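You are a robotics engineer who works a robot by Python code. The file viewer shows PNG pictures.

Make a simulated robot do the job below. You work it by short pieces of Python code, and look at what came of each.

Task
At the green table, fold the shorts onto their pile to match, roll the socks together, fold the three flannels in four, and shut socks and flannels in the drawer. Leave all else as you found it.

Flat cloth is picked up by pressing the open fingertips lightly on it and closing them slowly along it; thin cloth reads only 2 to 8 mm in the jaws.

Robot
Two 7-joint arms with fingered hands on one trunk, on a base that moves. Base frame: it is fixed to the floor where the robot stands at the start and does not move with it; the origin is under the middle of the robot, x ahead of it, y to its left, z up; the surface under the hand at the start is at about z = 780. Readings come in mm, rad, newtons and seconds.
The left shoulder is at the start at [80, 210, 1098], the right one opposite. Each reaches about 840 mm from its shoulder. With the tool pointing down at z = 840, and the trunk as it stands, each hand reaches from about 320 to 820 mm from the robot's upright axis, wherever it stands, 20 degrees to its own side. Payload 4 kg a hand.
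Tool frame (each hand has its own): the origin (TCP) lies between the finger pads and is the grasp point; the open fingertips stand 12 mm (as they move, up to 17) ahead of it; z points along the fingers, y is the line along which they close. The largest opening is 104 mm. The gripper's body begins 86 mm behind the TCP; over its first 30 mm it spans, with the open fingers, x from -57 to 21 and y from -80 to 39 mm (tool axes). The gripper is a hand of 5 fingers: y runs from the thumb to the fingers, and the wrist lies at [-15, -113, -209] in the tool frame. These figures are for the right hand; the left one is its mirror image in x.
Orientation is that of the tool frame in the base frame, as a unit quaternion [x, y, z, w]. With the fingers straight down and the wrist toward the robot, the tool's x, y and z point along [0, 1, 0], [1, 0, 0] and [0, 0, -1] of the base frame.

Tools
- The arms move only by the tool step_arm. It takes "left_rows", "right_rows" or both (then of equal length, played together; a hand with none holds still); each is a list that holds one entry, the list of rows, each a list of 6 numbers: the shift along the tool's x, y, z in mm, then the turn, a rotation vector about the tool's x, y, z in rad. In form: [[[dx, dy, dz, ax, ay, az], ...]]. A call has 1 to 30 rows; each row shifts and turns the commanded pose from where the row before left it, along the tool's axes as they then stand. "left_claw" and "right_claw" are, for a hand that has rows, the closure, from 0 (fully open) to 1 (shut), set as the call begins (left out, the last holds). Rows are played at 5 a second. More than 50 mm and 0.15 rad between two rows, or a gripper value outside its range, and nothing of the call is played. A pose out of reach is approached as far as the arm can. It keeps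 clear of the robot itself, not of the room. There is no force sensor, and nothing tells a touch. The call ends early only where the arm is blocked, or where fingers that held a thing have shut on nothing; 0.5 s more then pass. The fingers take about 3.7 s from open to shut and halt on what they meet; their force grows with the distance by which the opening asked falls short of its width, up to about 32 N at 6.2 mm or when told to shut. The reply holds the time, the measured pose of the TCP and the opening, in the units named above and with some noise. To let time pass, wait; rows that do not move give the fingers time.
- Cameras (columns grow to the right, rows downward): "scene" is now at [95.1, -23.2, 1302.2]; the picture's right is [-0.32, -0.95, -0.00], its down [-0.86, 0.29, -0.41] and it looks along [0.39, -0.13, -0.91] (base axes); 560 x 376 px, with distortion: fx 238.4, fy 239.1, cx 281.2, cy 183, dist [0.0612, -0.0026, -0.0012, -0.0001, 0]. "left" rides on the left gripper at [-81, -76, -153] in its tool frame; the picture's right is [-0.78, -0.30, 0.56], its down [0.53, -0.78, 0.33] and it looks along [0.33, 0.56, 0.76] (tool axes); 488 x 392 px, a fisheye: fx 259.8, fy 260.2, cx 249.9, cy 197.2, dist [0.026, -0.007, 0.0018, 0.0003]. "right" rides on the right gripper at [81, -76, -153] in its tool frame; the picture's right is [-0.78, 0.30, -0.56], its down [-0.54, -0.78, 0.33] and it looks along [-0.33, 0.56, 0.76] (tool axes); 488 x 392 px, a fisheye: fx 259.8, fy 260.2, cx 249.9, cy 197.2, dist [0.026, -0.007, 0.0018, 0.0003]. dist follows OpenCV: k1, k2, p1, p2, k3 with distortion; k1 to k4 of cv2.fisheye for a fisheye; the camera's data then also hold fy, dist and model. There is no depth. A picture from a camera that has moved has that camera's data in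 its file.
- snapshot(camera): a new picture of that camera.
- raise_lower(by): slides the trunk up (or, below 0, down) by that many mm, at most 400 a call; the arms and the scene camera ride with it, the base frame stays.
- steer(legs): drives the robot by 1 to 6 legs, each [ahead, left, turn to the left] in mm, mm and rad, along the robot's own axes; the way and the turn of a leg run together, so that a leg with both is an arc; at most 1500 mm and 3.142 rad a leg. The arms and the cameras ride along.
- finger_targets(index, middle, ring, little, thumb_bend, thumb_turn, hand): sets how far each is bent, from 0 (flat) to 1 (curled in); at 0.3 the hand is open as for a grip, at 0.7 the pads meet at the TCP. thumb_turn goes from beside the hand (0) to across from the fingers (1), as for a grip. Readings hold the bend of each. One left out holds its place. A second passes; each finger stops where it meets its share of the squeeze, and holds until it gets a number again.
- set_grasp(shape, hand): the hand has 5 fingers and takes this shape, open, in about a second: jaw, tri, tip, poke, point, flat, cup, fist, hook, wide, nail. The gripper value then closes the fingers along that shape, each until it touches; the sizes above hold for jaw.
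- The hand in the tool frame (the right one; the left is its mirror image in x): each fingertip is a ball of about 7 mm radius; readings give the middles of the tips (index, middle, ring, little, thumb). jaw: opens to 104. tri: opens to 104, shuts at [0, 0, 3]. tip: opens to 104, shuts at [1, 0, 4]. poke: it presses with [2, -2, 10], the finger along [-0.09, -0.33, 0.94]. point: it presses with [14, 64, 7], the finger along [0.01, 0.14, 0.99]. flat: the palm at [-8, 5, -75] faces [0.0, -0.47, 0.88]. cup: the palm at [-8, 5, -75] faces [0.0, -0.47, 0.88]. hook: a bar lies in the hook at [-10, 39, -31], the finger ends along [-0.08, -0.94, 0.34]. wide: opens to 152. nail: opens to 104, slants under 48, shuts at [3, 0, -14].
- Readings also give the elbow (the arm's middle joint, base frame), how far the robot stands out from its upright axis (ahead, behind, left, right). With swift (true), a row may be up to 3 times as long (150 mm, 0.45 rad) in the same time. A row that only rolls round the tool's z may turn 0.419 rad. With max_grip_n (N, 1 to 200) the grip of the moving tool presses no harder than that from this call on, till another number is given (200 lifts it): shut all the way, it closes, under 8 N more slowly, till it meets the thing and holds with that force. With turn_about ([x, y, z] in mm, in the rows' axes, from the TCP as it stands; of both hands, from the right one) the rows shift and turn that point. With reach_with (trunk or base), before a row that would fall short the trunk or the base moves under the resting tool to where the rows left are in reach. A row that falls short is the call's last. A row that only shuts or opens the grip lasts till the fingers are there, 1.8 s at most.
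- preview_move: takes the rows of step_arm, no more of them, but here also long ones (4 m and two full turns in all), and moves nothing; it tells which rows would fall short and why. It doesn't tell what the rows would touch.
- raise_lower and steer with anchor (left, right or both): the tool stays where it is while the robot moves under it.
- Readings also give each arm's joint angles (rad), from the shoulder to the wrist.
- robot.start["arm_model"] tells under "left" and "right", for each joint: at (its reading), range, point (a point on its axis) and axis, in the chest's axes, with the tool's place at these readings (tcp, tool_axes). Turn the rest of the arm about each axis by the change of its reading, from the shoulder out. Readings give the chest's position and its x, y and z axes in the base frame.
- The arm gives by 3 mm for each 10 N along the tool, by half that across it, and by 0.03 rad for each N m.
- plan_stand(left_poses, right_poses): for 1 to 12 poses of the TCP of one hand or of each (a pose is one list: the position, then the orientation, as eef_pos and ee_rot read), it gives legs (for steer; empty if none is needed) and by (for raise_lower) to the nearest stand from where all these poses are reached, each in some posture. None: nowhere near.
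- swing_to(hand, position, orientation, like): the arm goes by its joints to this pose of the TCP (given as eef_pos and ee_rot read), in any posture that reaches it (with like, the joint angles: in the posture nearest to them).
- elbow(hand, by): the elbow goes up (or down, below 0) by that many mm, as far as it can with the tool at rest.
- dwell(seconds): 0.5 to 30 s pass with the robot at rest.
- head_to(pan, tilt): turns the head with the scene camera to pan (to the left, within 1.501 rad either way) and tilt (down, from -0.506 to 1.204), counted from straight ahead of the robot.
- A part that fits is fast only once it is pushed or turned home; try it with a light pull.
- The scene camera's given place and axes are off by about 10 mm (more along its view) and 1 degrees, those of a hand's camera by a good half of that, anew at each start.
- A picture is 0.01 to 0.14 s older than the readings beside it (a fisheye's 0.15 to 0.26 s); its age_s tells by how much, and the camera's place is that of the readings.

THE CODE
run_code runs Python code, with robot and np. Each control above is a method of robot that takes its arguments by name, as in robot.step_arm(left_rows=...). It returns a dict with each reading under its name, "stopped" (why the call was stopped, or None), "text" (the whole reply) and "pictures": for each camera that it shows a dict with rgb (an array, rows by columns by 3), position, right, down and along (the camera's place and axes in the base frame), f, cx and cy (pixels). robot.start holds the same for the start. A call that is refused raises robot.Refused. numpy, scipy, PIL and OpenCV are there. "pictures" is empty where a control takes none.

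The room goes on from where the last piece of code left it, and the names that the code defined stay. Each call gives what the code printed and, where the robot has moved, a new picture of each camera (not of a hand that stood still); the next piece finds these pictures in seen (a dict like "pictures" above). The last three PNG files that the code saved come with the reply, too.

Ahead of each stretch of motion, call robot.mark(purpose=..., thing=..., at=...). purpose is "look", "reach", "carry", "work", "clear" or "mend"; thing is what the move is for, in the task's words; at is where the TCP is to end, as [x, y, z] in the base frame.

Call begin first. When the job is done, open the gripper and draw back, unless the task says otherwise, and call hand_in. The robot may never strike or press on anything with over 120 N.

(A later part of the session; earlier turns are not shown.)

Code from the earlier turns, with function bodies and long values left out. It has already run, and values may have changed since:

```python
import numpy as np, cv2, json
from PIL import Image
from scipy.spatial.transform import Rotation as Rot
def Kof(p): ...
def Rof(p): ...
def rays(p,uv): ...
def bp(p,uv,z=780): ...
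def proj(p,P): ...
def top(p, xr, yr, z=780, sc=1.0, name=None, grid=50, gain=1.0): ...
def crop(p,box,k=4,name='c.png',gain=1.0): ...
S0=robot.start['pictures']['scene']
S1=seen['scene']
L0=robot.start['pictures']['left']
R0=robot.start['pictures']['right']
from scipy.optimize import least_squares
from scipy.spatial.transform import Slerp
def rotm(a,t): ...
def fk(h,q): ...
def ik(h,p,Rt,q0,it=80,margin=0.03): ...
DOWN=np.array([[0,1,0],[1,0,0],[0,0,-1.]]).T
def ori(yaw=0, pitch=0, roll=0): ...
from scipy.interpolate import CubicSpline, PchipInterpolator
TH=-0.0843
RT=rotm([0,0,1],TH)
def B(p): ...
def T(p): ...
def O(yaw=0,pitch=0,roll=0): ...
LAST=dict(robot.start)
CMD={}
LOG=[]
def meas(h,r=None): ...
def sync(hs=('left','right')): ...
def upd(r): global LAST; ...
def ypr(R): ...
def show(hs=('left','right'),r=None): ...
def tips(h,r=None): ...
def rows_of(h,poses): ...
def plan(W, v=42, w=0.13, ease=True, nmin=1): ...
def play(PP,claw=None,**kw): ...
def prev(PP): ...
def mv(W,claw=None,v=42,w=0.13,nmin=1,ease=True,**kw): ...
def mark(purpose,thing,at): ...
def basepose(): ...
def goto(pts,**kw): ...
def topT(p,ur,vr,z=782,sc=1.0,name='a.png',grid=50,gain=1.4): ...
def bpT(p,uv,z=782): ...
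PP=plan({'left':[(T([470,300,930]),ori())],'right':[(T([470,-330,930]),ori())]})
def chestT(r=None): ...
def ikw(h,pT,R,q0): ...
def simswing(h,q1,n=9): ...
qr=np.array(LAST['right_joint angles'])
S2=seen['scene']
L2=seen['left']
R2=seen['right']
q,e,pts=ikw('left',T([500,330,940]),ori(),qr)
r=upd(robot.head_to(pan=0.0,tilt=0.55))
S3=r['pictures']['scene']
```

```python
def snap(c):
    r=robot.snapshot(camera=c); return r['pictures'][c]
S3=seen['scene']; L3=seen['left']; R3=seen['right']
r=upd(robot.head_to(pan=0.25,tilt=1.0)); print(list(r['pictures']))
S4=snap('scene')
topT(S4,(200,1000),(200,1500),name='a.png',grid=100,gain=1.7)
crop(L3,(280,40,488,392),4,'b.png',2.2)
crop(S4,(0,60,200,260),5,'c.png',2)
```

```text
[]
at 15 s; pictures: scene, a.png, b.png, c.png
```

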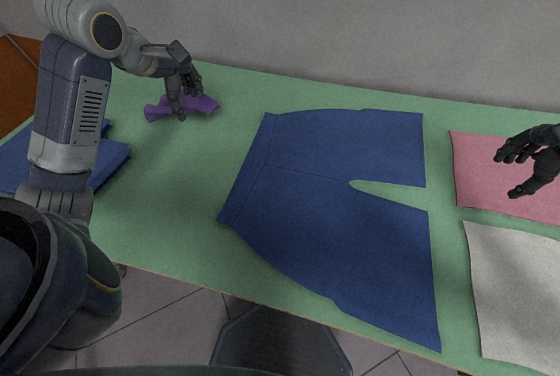

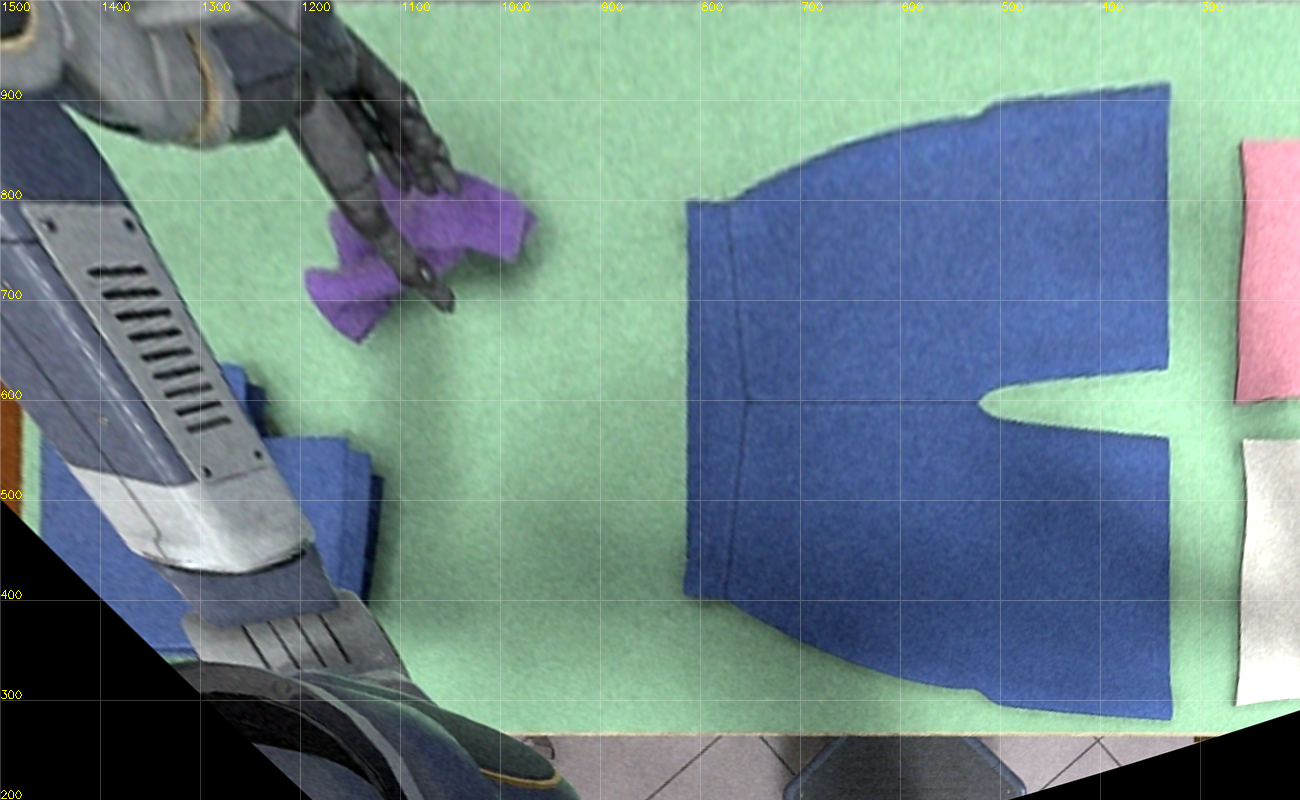

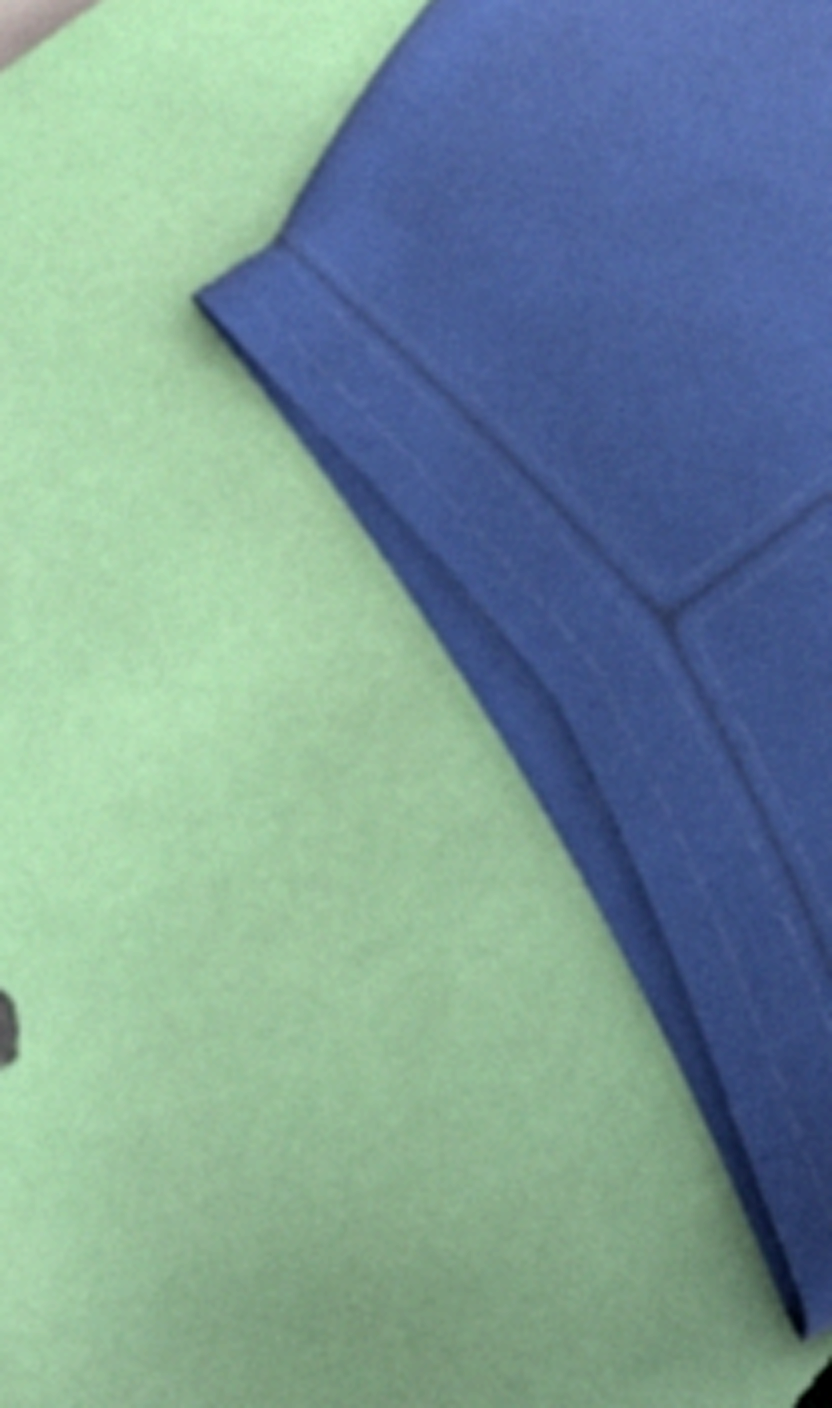

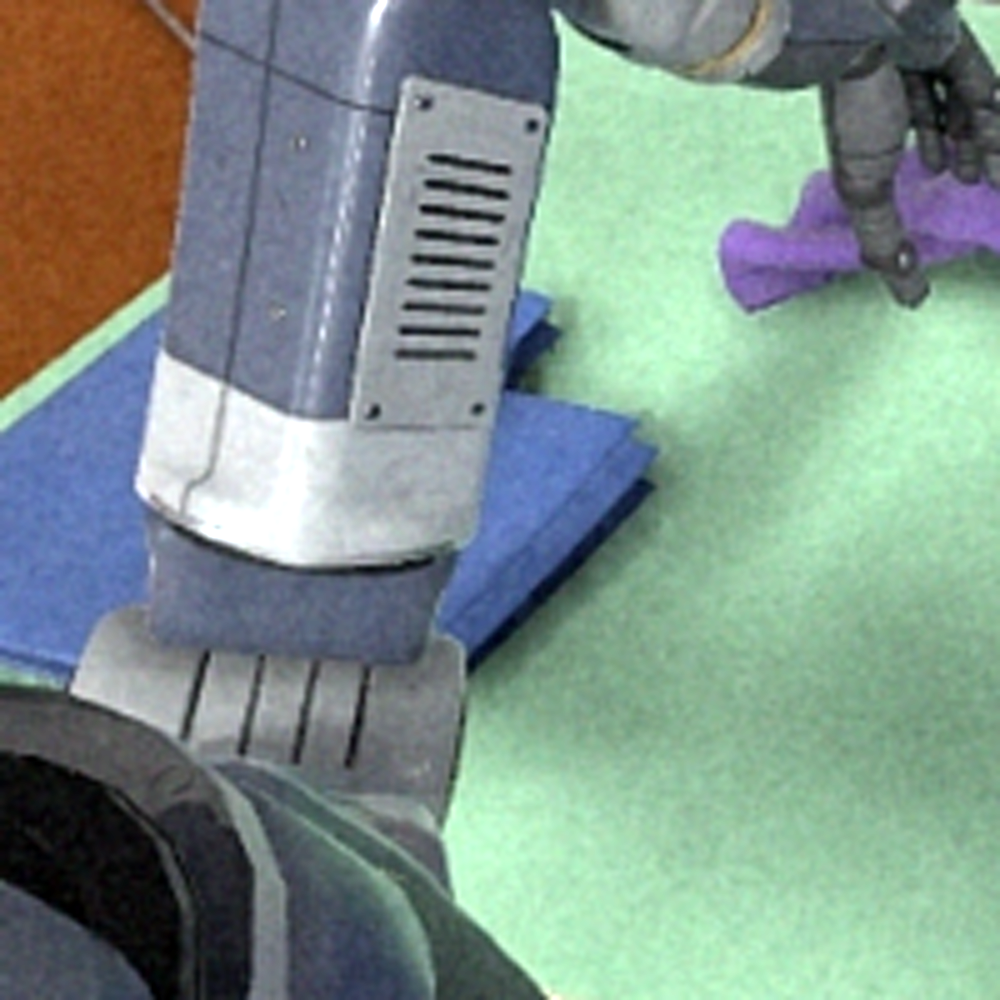

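```python
from scipy.special import erf
def green(im):
    f=im.astype(float)+2; return (f[...,1]-(f[...,0]+f[...,2])/2)/f.sum(-1)
def patch(p,u,v,z,hw=26):
    g=np.arange(-hw,hw+1.); U,V=np.meshgrid(u+g,v+g,indexing='ij')
    uv=proj(p,np.c_[U.ravel(),V.ravel(),np.full(U.size,z)]@RT.T).astype(np.float32)
    H,W=p['rgb'].shape[:2]
    if uv.min()<2 or uv[:,0].max()>W-3 or uv[:,1].max()>H-3: return None
    return U,V,cv2.remap(np.ascontiguousarray(p['rgb']),uv[:,0].reshape(U.shape),uv[:,1].reshape(U.shape),cv2.INTER_LINEAR)
def corner(p,u,v,su,sv,z=783):
    # cloth lies toward (su,sv) from the corner
    for it in range(2):
        q=patch(p,u,v,z,hw=24 if it==0 else 18)
        if q is None: return None
        U,V,im=q; f=im.astype(float).reshape(-1,3)
        def res(x):
            a=su*((U-x[0])+x[2]*(V-x[1])); b=sv*((V-x[1])+x[3]*(U-x[0]))
            m=((1+erf(a/x[4]))*(1+erf(b/x[4]))/4).ravel()
            A=np.c_[m,1-m]; c=np.linalg.lstsq(A,f,rcond=None)[0]; res.c=c
            return (A@c-f).ravel()
        s=least_squares(res,[u,v,0,0,3],bounds=([u-20,v-20,-.35,-.35,.7],[u+20,v+20,.35,.35,9]))
        u,v=s.x[:2]
    rr=res(s.x); con=np.linalg.norm(res.c[0]-res.c[1]); rel=np.sqrt((rr**2).mean())/con
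    if rel>0.085 or green(res.c[1])<0.04 or con<25: return None
    return u,v,rel
FE={'pFL':(858,257,-1,-1),'pFR':(852,0,-1,1),'pNL':(597,265,1,-1),'pNR':(591,8,1,1),'wFL':(560,258,-1,-1),'wFR':(555,0,-1,1),'wNL':(297,263,1,-1),'wNR':(291,7,1,1),
's1F':(537,-46,-1,-1),'s1N':(458,-51,1,-1),'s2F':(837,-60,-1,-1),'s2N':(760,-57,1,-1),'hFF':(916,331,-1,1),'hFN':(632,332,1,1),'hNF':(563,331,-1,1),'hNN':(281,329,1,1),'wF':(799,812,-1,-1),'wN':(404,815,1,-1)}
IM={'S0':S0,'S1':S1,'S2':S2,'S3':S3,'S4':S4,'L0':L0,'L2':L2,'L3':L3,'R0':R0,'R2':R2,'R3':R3}
OBS=[]
for n,p in IM.items():
    out=[]
    for k,(u,v,su,sv) in FE.items():
        c=corner(p,u,v,su,sv)
        if c: OBS.append((n,k,proj(p,B([c[0],c[1],783]))[0])); out.append(f"{k}({c[0]-u:.0f},{c[1]-v:.0f})")
    print(n,' '.join(out))
def corr(p,x):
    q=dict(p); R=Rof(p); q['position']=np.array(p['position'])+x[:3]@R
    R2=Rot.from_rotvec(x[3:]).as_matrix().T@R; q['right'],q['down'],q['along']=R2; return q
keys=sorted({o[1] for o in OBS})
def resBA(x):
    C={'S':x[0:6],'L':x[6:12],'R':x[12:18]}; z=x[18]; P=x[19:].reshape(-1,2); Q={n:corr(p,C[n[0]]) for n,p in IM.items()}
    r=[proj(Q[n],B([*P[keys.index(k)],z]))[0]-uv for n,k,uv in OBS]
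    pri=np.r_[x[0:3]/7,x[3:6]/0.012,x[6:9]/4,x[9:12]/0.007,x[12:15]/4,x[15:18]/0.007,(z-782)/5]
    return np.r_[np.ravel(r)/0.5,pri]
x0=np.r_[np.zeros(18),782,np.ravel([FE[k][:2] for k in keys])]
sol=least_squares(resBA,x0,loss='soft_l1',x_scale='jac'); x=sol.x
print(np.round(x[:18].reshape(3,6),4),x[18],np.std(resBA(x)[:-19])*0.5)
print({k:tuple(np.round(x[19:].reshape(-1,2)[i]).astype(int).tolist()) for i,k in enumerate(keys)})
print(np.sqrt(np.diag(np.linalg.inv(sol.jac.T@sol.jac)))[:21].round(3))
```

```text
S0 pFL(4,4) pFR(8,3) wNL(1,9) s1F(3,5) s1N(4,5) s2F(2,4) s2N(1,7) hFF(5,4) hNN(9,-1)
S1 pFL(-1,2) pFR(2,0) wNL(-6,5) wNR(-2,-1) s1N(-2,3) s2F(-2,0) s2N(-5,4) hFF(-2,2) hFN(-6,-1) hNF(-3,-0) wF(-6,8) wN(4,12)
S2 pFL(-1,0) pFR(4,0) wFL(-2,2) wFR(-1,-2) wNR(-2,-1) s1F(-2,1) s1N(-3,3) s2F(-2,1) s2N(-5,3) hFF(-1,2) hFN(-4,-1) wN(3,11)
S3 hFF(0,1) hFN(-2,2) hNF(-0,2) wF(1,5)
S4 hFF(1,-0) hFN(-2,1) hNF(-0,1) wF(1,2) wN(-3,3)
L0 pFL(8,3) pFR(11,1) wFR(4,-5) s1F(4,-1) s1N(1,-2) s2N(-7,2) hFF(10,5)
L2 pFL(7,1) wFL(3,-3) hFF(9,2) hFN(-1,-5) hNF(3,-4)
L3 wF(6,-4)
R0 s1F(-2,-6) s2F(-5,-6) s2N(-5,-5)
R2 s1F(-2,-5) s2F(-2,-6) s2N(-4,-4)
R3 pNR(-2,-7) wFR(-3,-6) s1F(-1,3) hFF(-3,-5) hFN(-4,-7) hNF(0,-6)
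[[ 6.5744e+00  1.0232e+00  2.9266e+00  2.1000e-03 -2.0000e-04 -5.0000e-04]
 [-2.2640e+00  6.6700e-01  5.9930e-01  1.7000e-03  8.0000e-03  6.6000e-03]
 [ 1.0068e+00 -4.6687e+00 -7.8030e-01 -1.8000e-03 -1.8000e-03 -2.4000e-03]] 782.6314051477751 0.4791884121645558
{'hFF': (919, 328), 'hFN': (632, 327), 'hNF': (566, 327), 'hNN': (289, 319), 'pFL': (861, 255), 'pFR': (858, -3), 'pNR': (593, 0), 's1F': (539, -47), 's1N': (459, -52), 's2F': (838, -63), 's2N': (759, -58), 'wF': (802, 808), 'wFL': (562, 255), 'wFR': (558, -6), 'wN': (406, 813), 'wNL': (296, 264), 'wNR': (293, 2)}
[1.904e+00 1.896e+00 1.303e+00 3.000e-03 2.000e-03 1.000e-03 2.331e+00
 1.473e+00 2.126e+00 3.000e-03 4.000e-03 4.000e-03 2.022e+00 1.553e+00
 2.039e+00 3.000e-03 4.000e-03 2.000e-03 1.949e+00 1.526e+00 1.516e+00]
at 15 s; pictures: none, as the robot has not moved
```

```python
CAL={'scene':x[0:6].copy(),'left':x[6:12].copy(),'right':x[12:18].copy()}
def cam(c,p=None): return corr(p if p is not None else snap(c),CAL[c])
def cs(c): return corr(seen[c],CAL[c])
def views(cams,k=2,name='v.png',gain=1.7):
    ims=[cv2.resize(p['rgb'],None,fx=k,fy=k,interpolation=cv2.INTER_CUBIC) for p in cams]
    H=max(i.shape[0] for i in ims); ims=[np.pad(i,((0,H-i.shape[0]),(0,0),(0,0))) for i in ims]
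    Image.fromarray(np.clip(np.hstack(ims).astype(float)*gain,0,255).astype(np.uint8)).save(name)
def zoom(p,c,hw=70,k=5,gain=2.0,pts=None):
    c=np.round(c).astype(int); im=np.pad(p['rgb'],((200,200),(200,200),(0,0)))[c[1]+200-hw:c[1]+200+hw,c[0]+200-hw:c[0]+200+hw]
    im=cv2.resize(im,None,fx=k,fy=k,interpolation=cv2.INTER_CUBIC); im=np.clip(255*(im/255.*gain)**0.85,0,255).astype(np.uint8)
    if pts is not None:
        for uv in proj(p,np.array(pts)@RT.T): cv2.circle(im,(int((uv[0]-c[0]+hw+.5)*k),int((uv[1]-c[1]+hw+.5)*k)),3,(255,255,0),-1)
    return im
def handzoom(hs=('left','right'),hw=90,k=4,gain=2.0,name='h.png',dots=False):
    ims=[]
    for h in hs:
        p=cam(h); ims.append(zoom(p,proj(p,meas(h)[0])[0],hw,k,gain,tips(h) if dots else None))
    Image.fromarray(np.hstack(ims)).save(name)
mark('reach','shorts',[864,370,797])
PP=plan({'left':[([735,790,850],O(0)),([752,775,808],O(0))],'right':[([840,360,850],O(0)),([864,370,808],O(0))]})
if prev(PP):
    play(PP); show(); print(np.round(tips('left')),np.round(tips('right')))
    handzoom(dots=True)
    r=upd(robot.head_to(pan=0.7,tilt=0.95)); S5=cam('scene'); crop(S5,(0,40,260,260),5,'c.png',2)
```

```text
every row is in reach
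left tcp [751.5 774.3 807.8] ypr [ 0.006 -0.     0.003] d_cmd [-0.5 -0.7 -0.2] w 68.4 elbow [388. 928. 918.] q [ 0.51  0.96 -0.98  1.31  0.5  -1.29  0.47]
right tcp [864.5 369.  808.9] ypr [ 0.001 -0.003 -0.   ] d_cmd [ 0.5 -1.   0.9] w 66.3 elbow [458. 283. 983.] q [ 0.29  1.22 -0.87  0.63  0.67 -1.02  0.22]
t 17.8 chest [ 116.2  582.1 1097.6] hd 0.015 out [820.0, 270.0, 420.0, 380.0]
[[792. 768. 803.]
 [791. 785. 803.]
 [792. 802. 809.]
 [794. 817. 820.]
 [710. 774. 805.]] [[905. 374. 805.]
 [905. 358. 805.]
 [906. 342. 809.]
 [907. 325. 822.]
 [824. 368. 806.]]
at 19 s; pictures: scene, right, left, h.png, c.png
```

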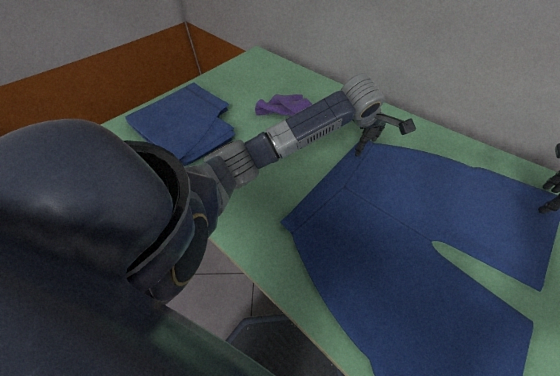

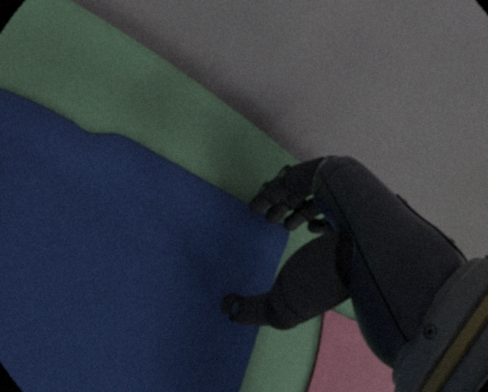

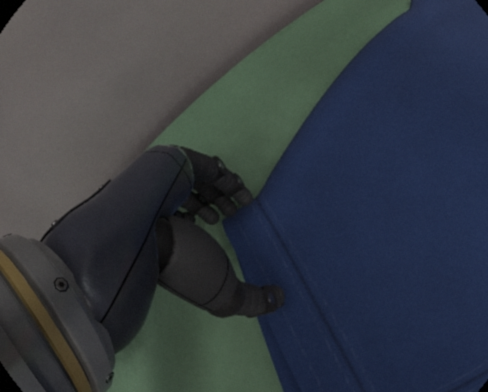

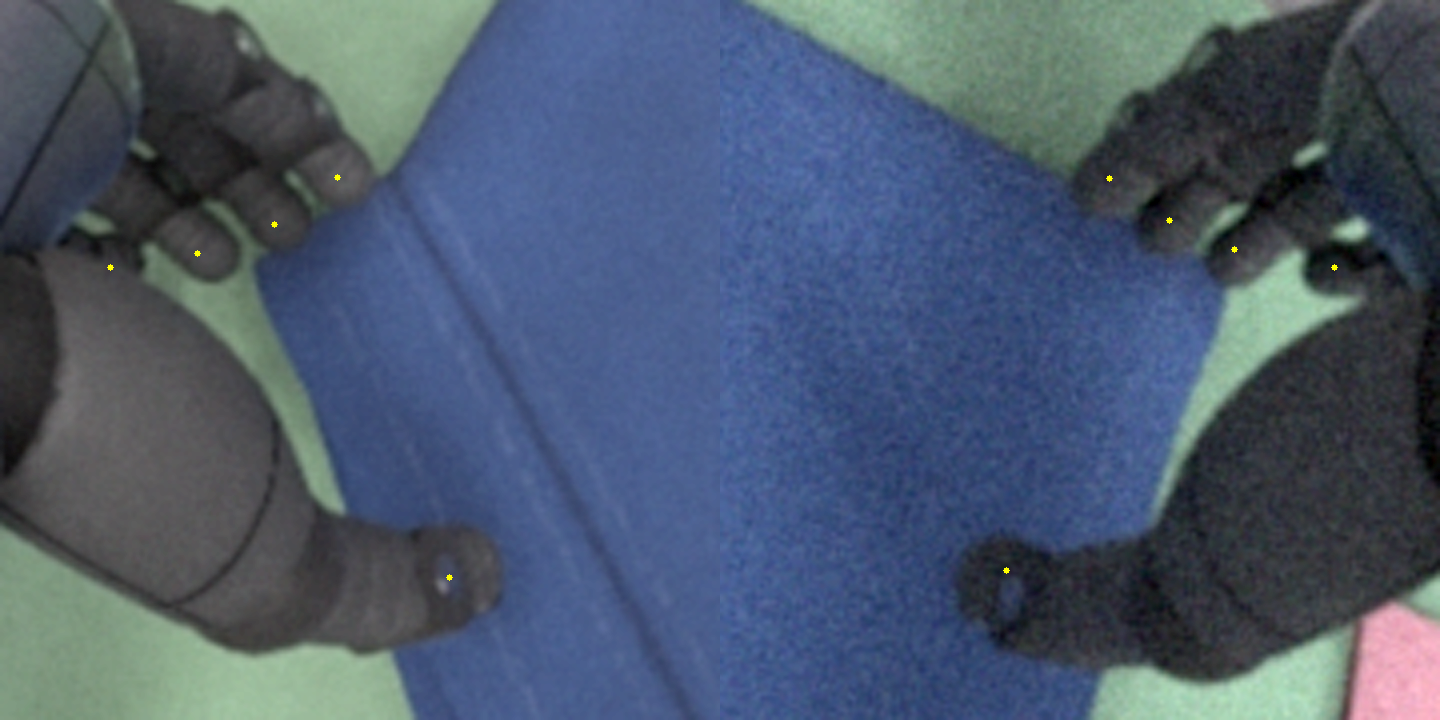

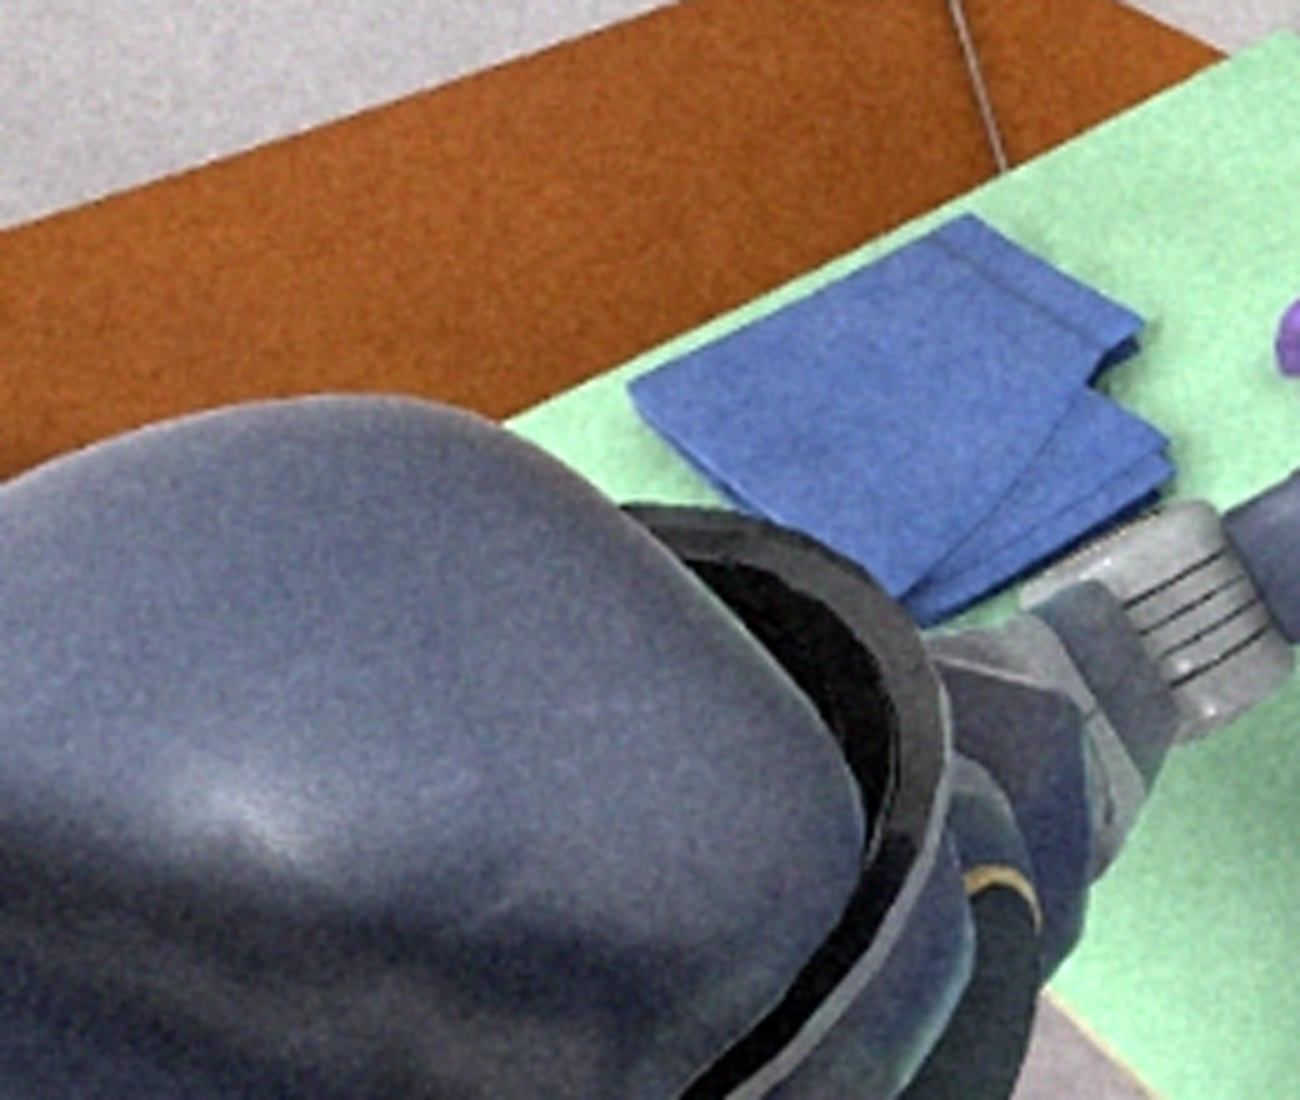

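```python
def fing(hs=('left','right')):
    for h in hs: print(h,'bend',LAST[h+'_bend'],'tips(tool)',np.array(LAST[h+'_fingertips'])[[0,1,4]].tolist(),'tipz',np.round(tips(h)[[0,1,2,4],2],1))
mark('reach','shorts',[864,368,794])
mv({'left':[([751,775,795],O(0,0.015))],'right':[([863,368,795],O(0,0.015))]},nmin=4); show(); fing()
```

```text
left tcp [750.6 774.6 795.7] ypr [-0.002  0.01   0.002] d_cmd [-0.4 -0.4  0.7] w 68.4 elbow [382. 927. 911.] q [ 0.52  0.93 -0.99  1.31  0.48 -1.25  0.46]
right tcp [863.9 367.2 795.2] ypr [0.001 0.011 0.   ] d_cmd [ 0.9 -0.8  0.2] w 66.3 elbow [454. 278. 978.] q [ 0.31  1.2  -0.92  0.64  0.69 -0.97  0.24]
t 20.1 chest [ 116.1  582.  1097.8] hd 0.015 out [820.0, 270.0, 420.0, 380.0]
left bend [0.44, 0.44, 0.44, 0.45, 0.43, 0.99] tips(tool) [[-6.3, 40.3, 4.4], [10.8, 40.0, 4.6], [-0.4, -41.3, 3.1]] tipz [791.7 791.5 797.3 792.2]
right bend [0.44, 0.44, 0.44, 0.44, 0.45, 1.0] tips(tool) [[5.2, 40.6, 4.2], [-11.4, 40.4, 4.1], [-1.2, -40.2, 3.1]] tipz [791.5 791.6 795.6 791.6]
at 20 s; pictures: scene, right, left
```

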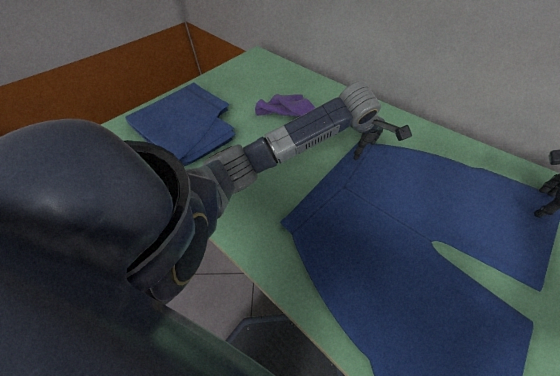

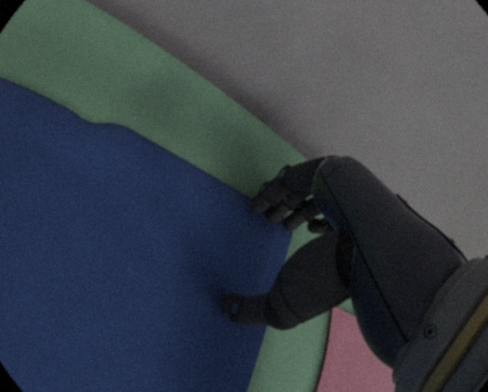

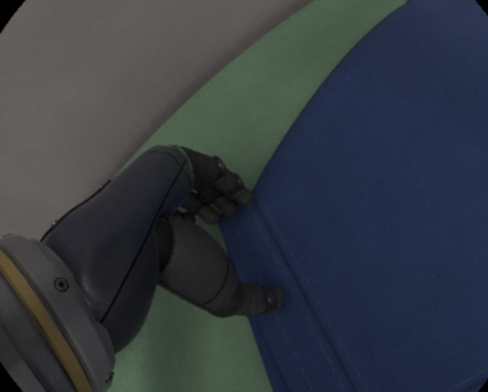

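```python
mv({'left':[([751,775,791],O(0,0.015))],'right':[([863,368,791],O(0,0.015))]},nmin=2); show(); fing(); handzoom()
```

```text
left tcp [751.  774.3 793.7] ypr [-0.002  0.013  0.002] d_cmd [-0.  -0.7  2.7] w 65.3 elbow [382. 929. 912.] q [ 0.53  0.94 -1.    1.3   0.49 -1.24  0.47]
right tcp [863.7 367.3 792.8] ypr [0.001 0.013 0.002] d_cmd [ 0.7 -0.7  1.8] w 66.3 elbow [454. 279. 977.] q [ 0.3   1.2  -0.92  0.63  0.69 -0.96  0.24]
t 20.9 chest [ 115.1  582.  1097.5] hd 0.015 out [820.0, 270.0, 420.0, 380.0]
left bend [0.44, 0.44, 0.44, 0.45, 0.47, 0.99] tips(tool) [[-6.3, 40.3, 4.4], [10.8, 40.0, 4.6], [0.1, -41.8, 1.7]] tipz [789.8 789.6 795.4 791.5]
right bend [0.44, 0.44, 0.44, 0.44, 0.45, 1.0] tips(tool) [[5.2, 40.6, 4.2], [-11.4, 40.4, 4.1], [-1.2, -40.2, 3.1]] tipz [789.1 789.2 793.2 789.2]
at 21 s; pictures: scene, left, h.png
```

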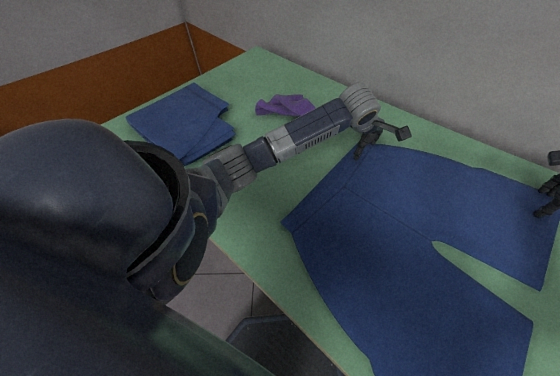

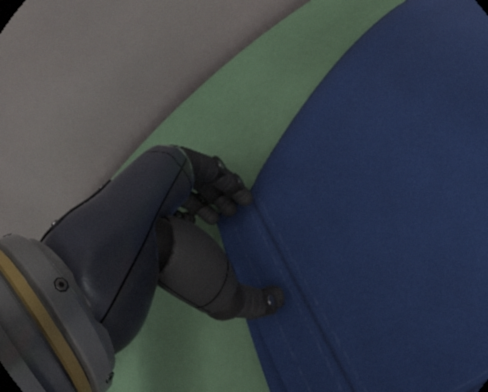

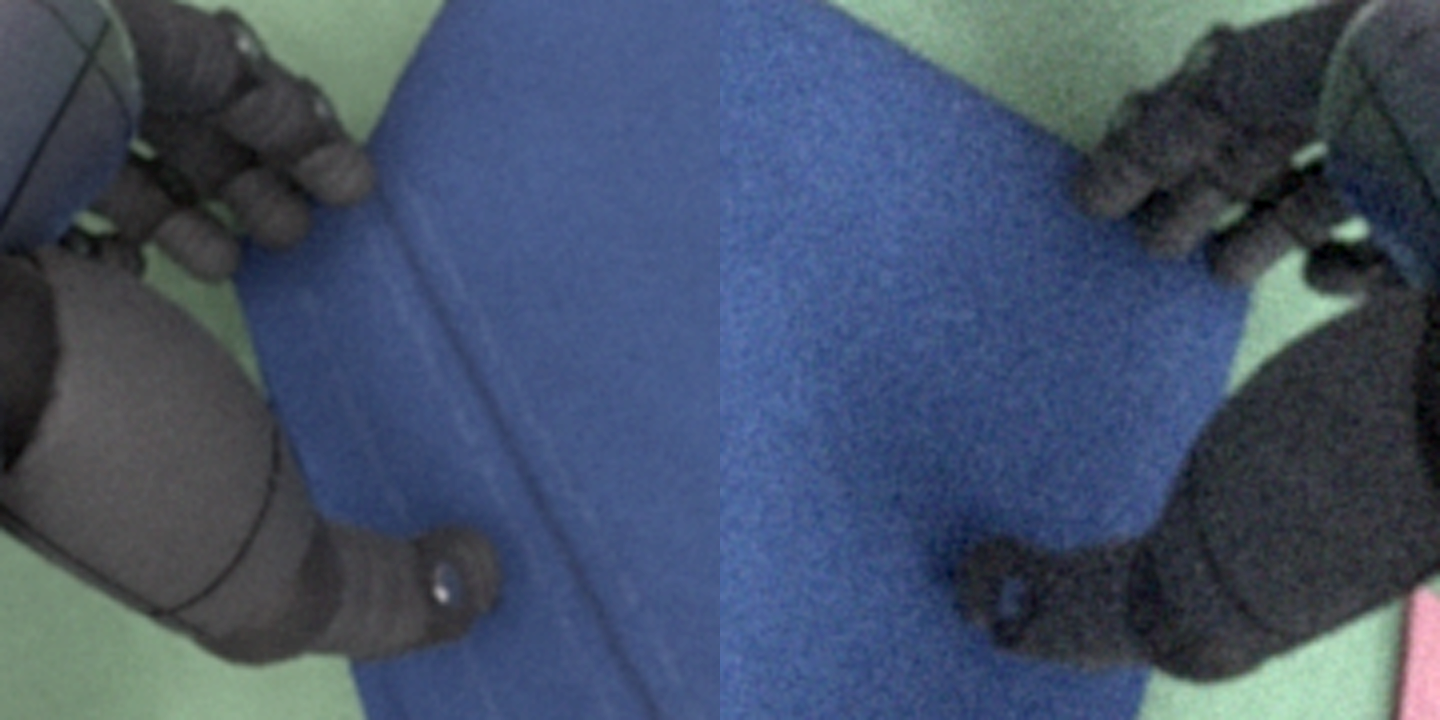

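```python
def pinch(hs,shift=None,n=12,z=None,extra=2,claw=1.0,**kw):
    PP={}
    for h in hs:
        p,R=CMD[h]; y=R[:,1].copy(); y[2]=0; y/=np.linalg.norm(y)
        s=shift[h] if isinstance(shift,dict) else shift
        p2=p+y*s
        if z is not None: p2[2]=z[h] if isinstance(z,dict) else z
        PP[h]=[(p+(p2-p)*min(1,(i+1)/n),R) for i in range(n+extra)]
    return play(PP,{h:claw for h in hs},**kw)
mark('work','shorts',[832,368,793])
pinch(['left','right'],-30,z=791.5); show(); fing(); handzoom()
```

```text
left tcp [720.8 773.3 795.3] ypr [-0.005  0.017 -0.002] d_cmd [-0.2 -1.7  3.8] w 0.0 elbow [362. 935. 896.] q [ 0.6   0.87 -1.03  1.44  0.45 -1.3   0.48]
right tcp [832.5 367.6 794.7] ypr [-0.002  0.017  0.004] d_cmd [-0.5 -0.4  3.2] w 0.0 elbow [433. 257. 954.] q [ 0.41  1.11 -0.94  0.87  0.62 -1.05  0.32]
t 24.2 chest [ 114.2  581.9 1097.5] hd 0.015 out [760.0, 270.0, 420.0, 400.0]
left bend [0.68, 0.71, 0.72, 0.72, 0.69, 1.0] tips(tool) [[-5.7, 4.1, 4.6], [13.2, 3.0, 3.7], [-0.4, -11.8, 3.7]] tipz [790.8 791.6 795.6 791.4]
right bend [0.7, 0.71, 0.72, 0.72, 0.67, 1.0] tips(tool) [[7.5, 3.2, 4.4], [-8.9, 3.9, 3.6], [2.0, -12.4, 2.9]] tipz [790.4 791.1 794.7 791.6]
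at 24 s; pictures: scene, right, left, h.png
```

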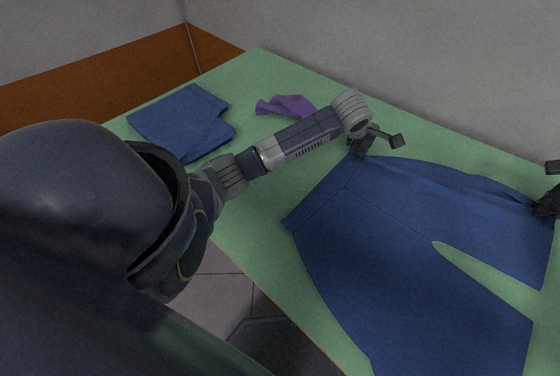

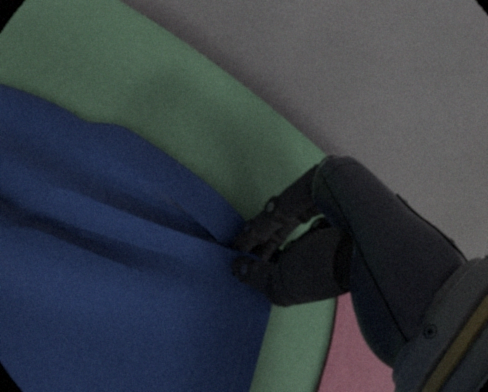

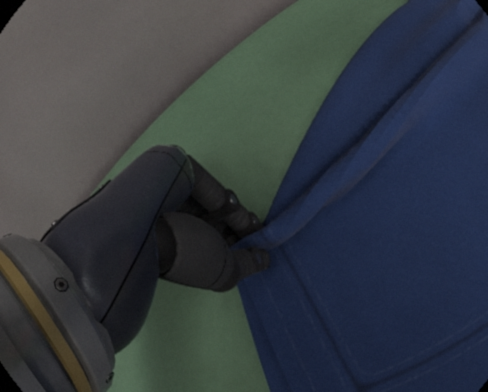

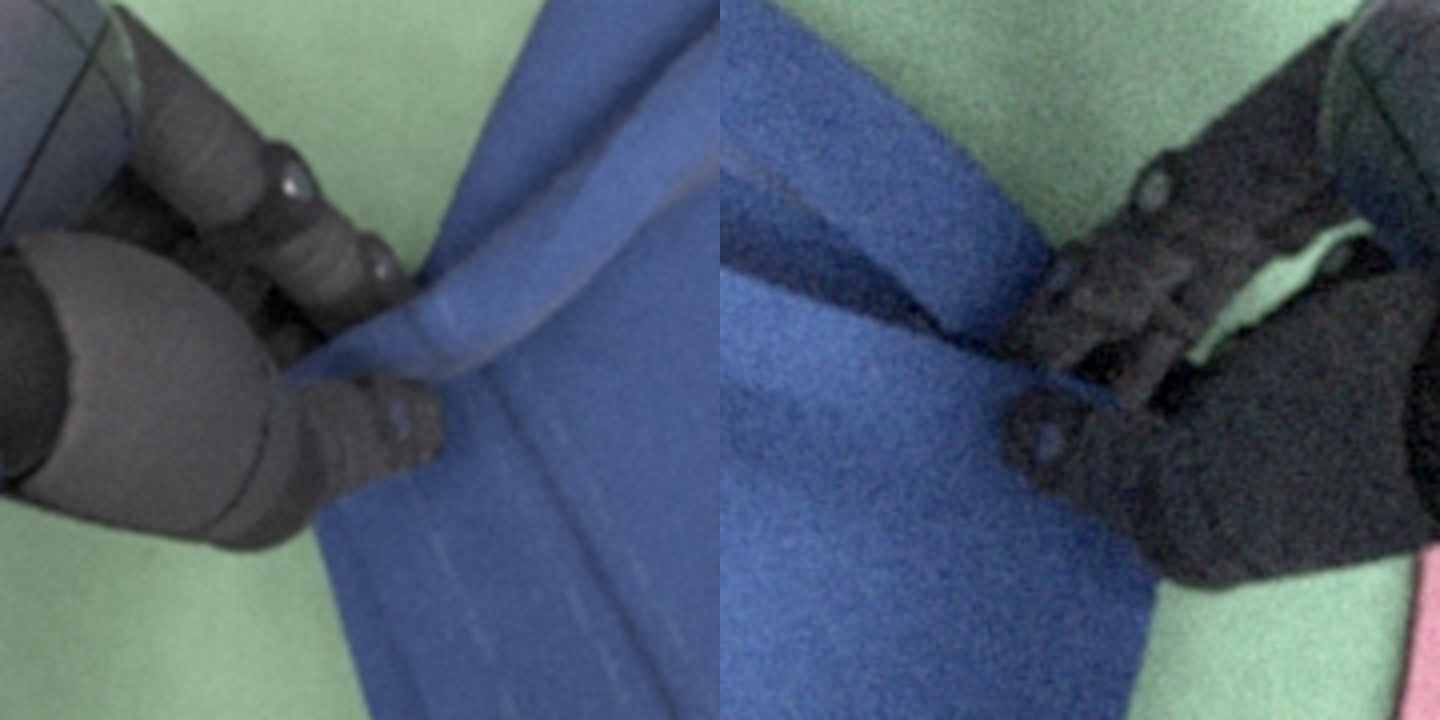

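```python
mark('work','shorts',[730,368,950])
mv({'left':[([712,774,820],O(0,0.0)),([690,774,852],O(0,0.0)),([664,773,872],O(0,0.05))],'right':[([818,368,845],O(0,0.0)),([778,368,908],O(0,0.0)),([728,368,948],O(0,0.05))]},v=25); show()
r=upd(robot.head_to(pan=0.0,tilt=1.05))
views([cam('left'),cam('right')],k=1.6)
```

```text
left tcp [663.6 772.4 872.6] ypr [0.001 0.052 0.001] d_cmd [-0.4 -0.6  0.6] w 0.0 elbow [354. 953. 904.] q [ 0.68  0.91 -1.    1.78  0.49 -1.56  0.55]
right tcp [727.6 366.5 948. ] ypr [-0.005  0.048  0.002] d_cmd [-0.4 -1.5  0. ] w 0.0 elbow [409. 202. 975.] q [ 0.63  1.19 -0.88  1.51  0.69 -1.57  0.48]
t 26.8 chest [ 115.4  581.8 1097.5] hd 0.015 out [660.0, 270.0, 440.0, 460.0]
at 29 s; pictures: scene, right, left, v.png
```

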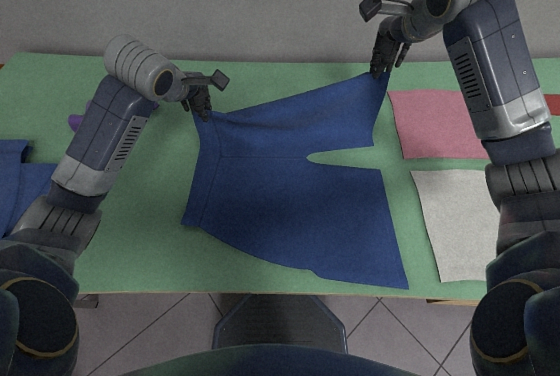

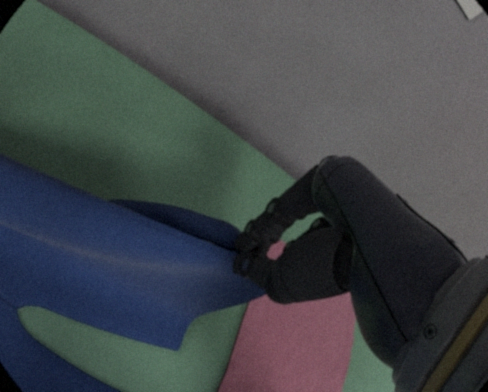

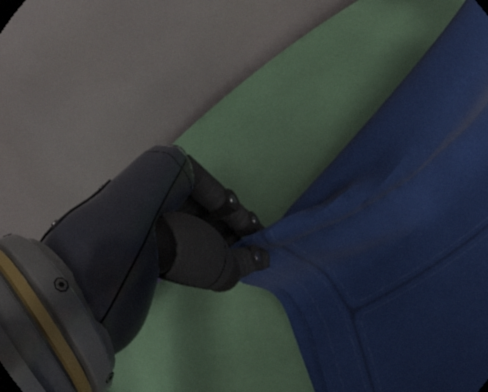

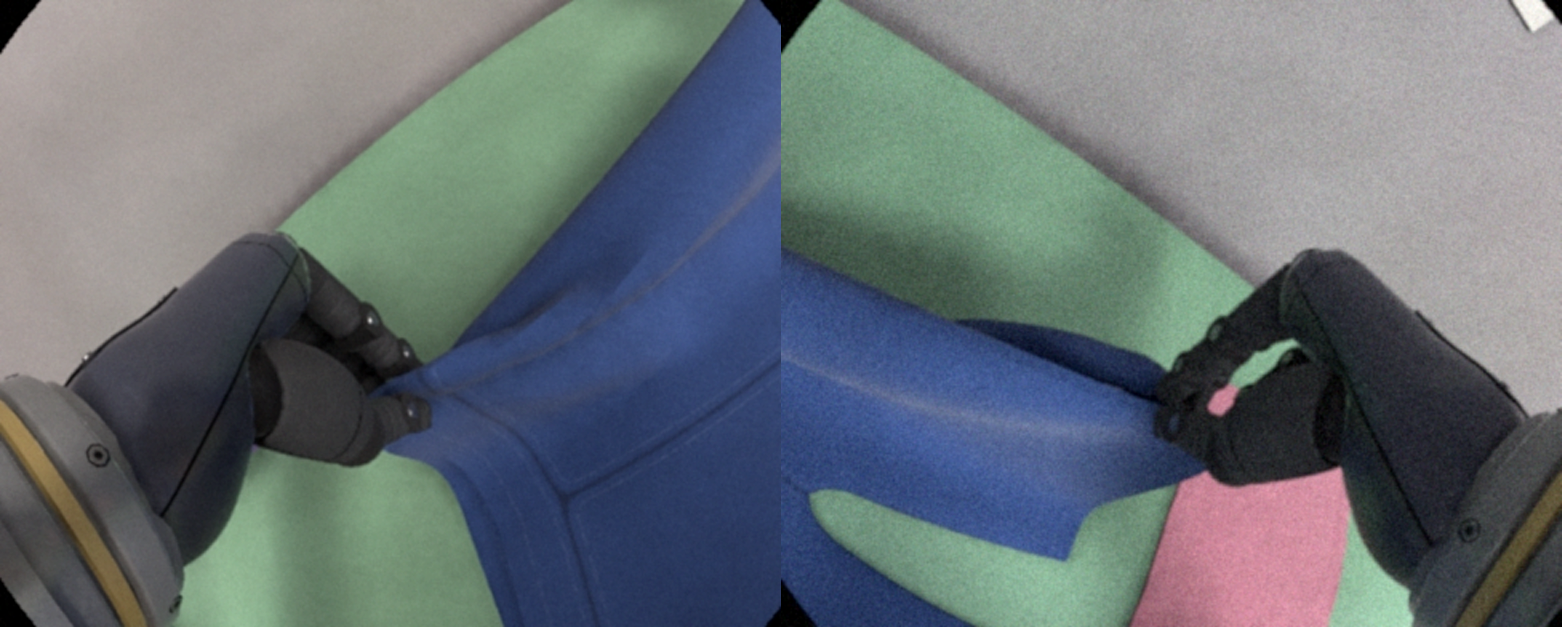

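```python
mark('work','shorts',[385,368,805])
goto([(0,582,0.0)]); show()
PP=plan({'left':[([525,774,858],O(0,0.12)),([505,775,835],O(0,0.2)),([496,775,816],O(0,0.25))],'right':[([505,367,925],O(0,0.12)),([425,367,868],O(0,0.2)),([388,367,816],O(0,0.25))]},v=25)
if prev(PP): play(PP); show()
S=cam('scene'); topT(S,(200,1000),(200,1000),name='a.png',gain=1.9)
views([cam('left'),cam('right')],k=1.6)
```

```text
left tcp [550.6 762.6 872.1] ypr [-0.018  0.051  0.003] d_cmd [0. 0. 0.] w 0.0 elbow [244. 949. 904.] q [ 0.68  0.91 -1.    1.77  0.49 -1.56  0.55]
right tcp [607.8 356.3 948. ] ypr [-0.022  0.051  0.003] d_cmd [0. 0. 0.] w 0.0 elbow [286. 198. 975.] q [ 0.63  1.19 -0.88  1.51  0.69 -1.56  0.48]
t 30.4 chest [  -1.2  582.2 1097.5] hd -0.003 out [660.0, 270.0, 440.0, 460.0]
every row is in reach
left tcp [495.2 774.1 816.3] ypr [ 0.002  0.246 -0.006] d_cmd [-0.8 -0.9  0.3] w 0.0 elbow [114. 909. 824.] q [ 1.1   0.44 -1.31  2.05  0.13 -1.29  0.41]
right tcp [387.4 367.8 816.9] ypr [0.002 0.251 0.   ] d_cmd [-0.6  0.8  0.9] w 0.0 elbow [  3. 190. 870.] q [ 1.85  0.67 -2.09  2.39  0.13 -1.18  0.6 ]
t 33.8 chest [  -3.1  582.  1097.7] hd -0.003 out [540.0, 270.0, 390.0, 460.0]
at 34 s; pictures: scene, right, left, a.png, v.png
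```

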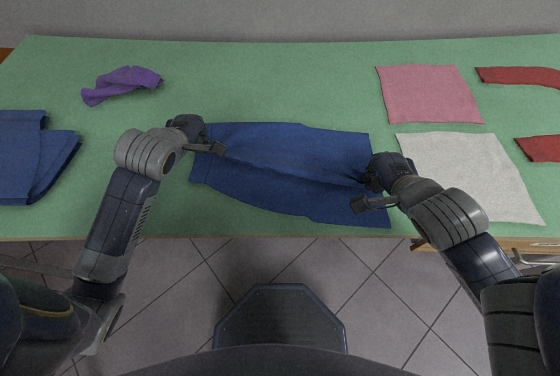

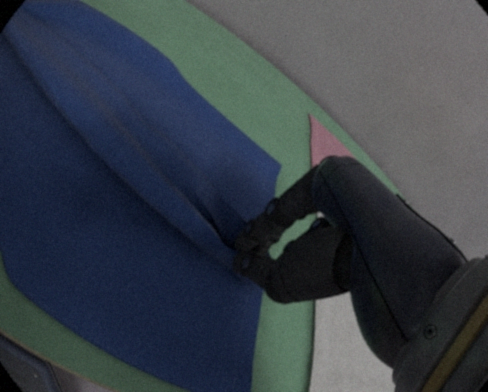

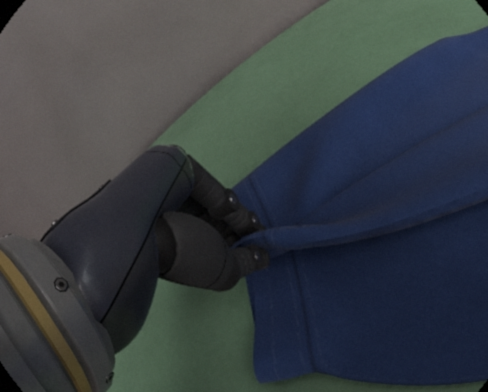

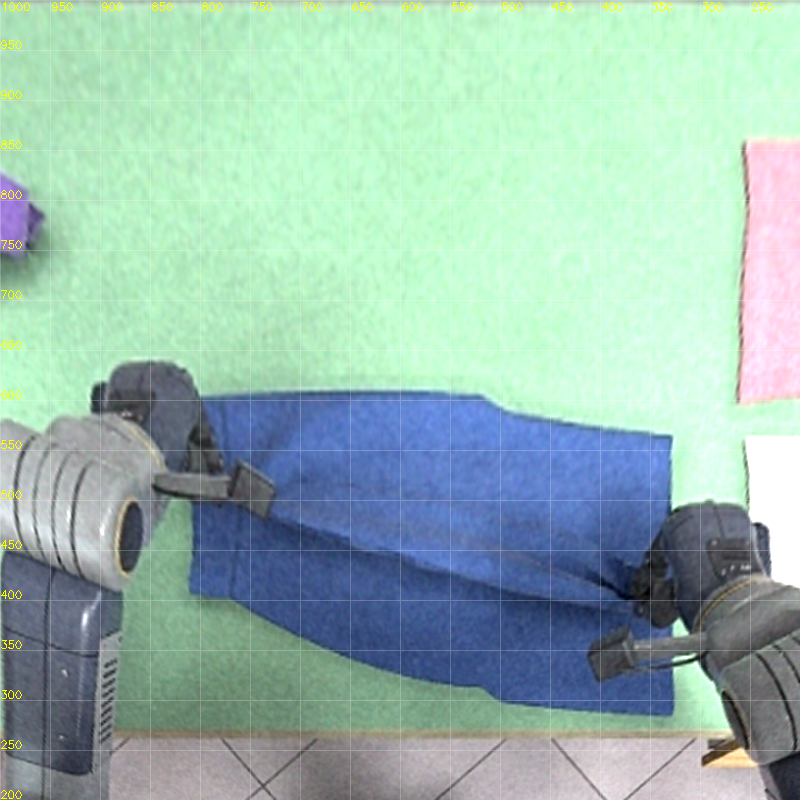

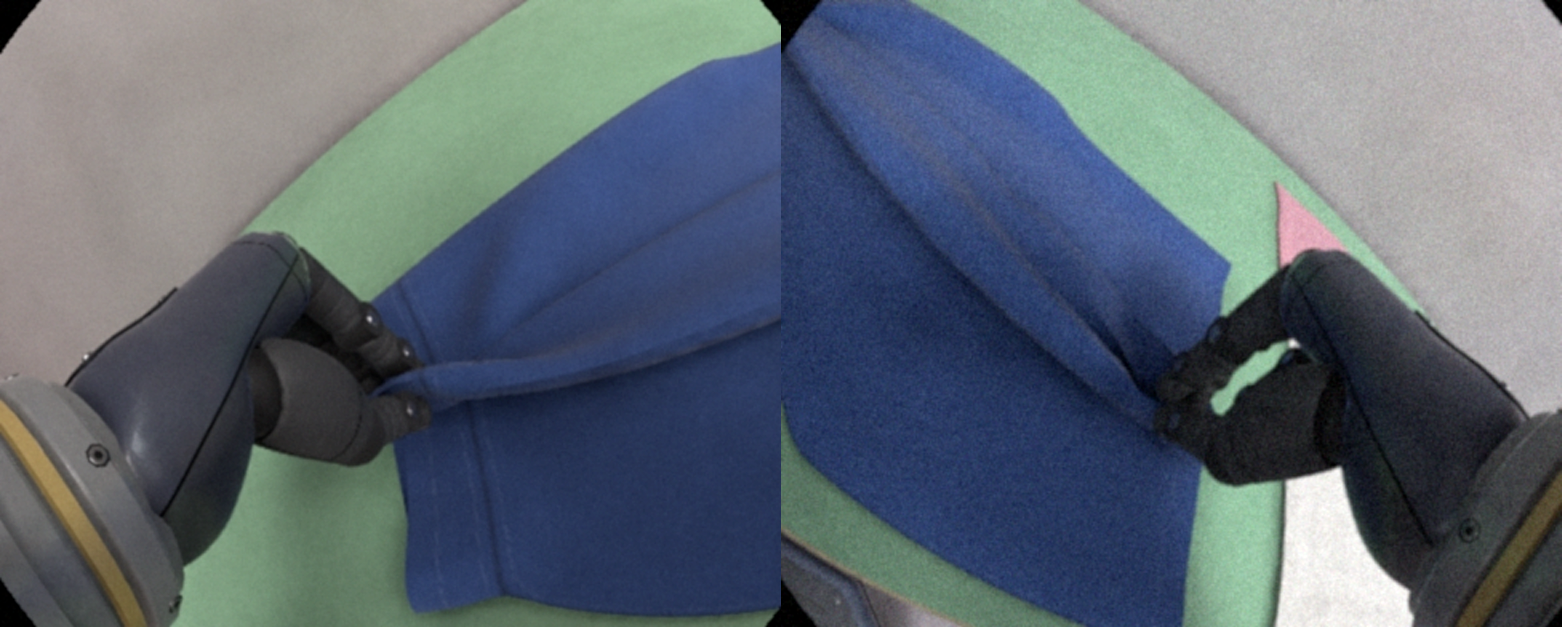

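```python
mark('clear','shorts',[360,368,860])
pl=lambda h,p,R:(B(p),R)
PP={'left':[pl('l',p,O(0,0.25)) for p in [[494,775,810],[491,775,808],[488,775,808],[484,775,808],[478,775,809],[470,775,809],[460,775,810],[452,775,814],[450,776,830],[452,778,855],[455,780,875]]],
'right':[pl('r',p,O(0,0.25)) for p in [[386,367,810],[383,367,808],[380,367,808],[376,367,808],[370,367,809],[363,367,809],[355,367,810],[348,367,814],[350,366,830],[360,364,855],[370,362,875]]]}
if prev(PP): play(PP,{'left':0.65,'right':0.65}); show()
S=cam('scene'); topT(S,(200,700),(250,900),name='a.png',gain=1.9,sc=2)
views([cam('left'),cam('right')],k=1.6)
```

```text
right hand would fall short: row 10, 11 (row 10: the arm would meet the robot's body; short by 24.0 mm and 0.0 rad; the last pose is in reach with the trunk moved by 50.0 mm; with reach_with the robot looks for a place from which the rows are in reach)
at 34 s; pictures: scene, a.png, v.png
```

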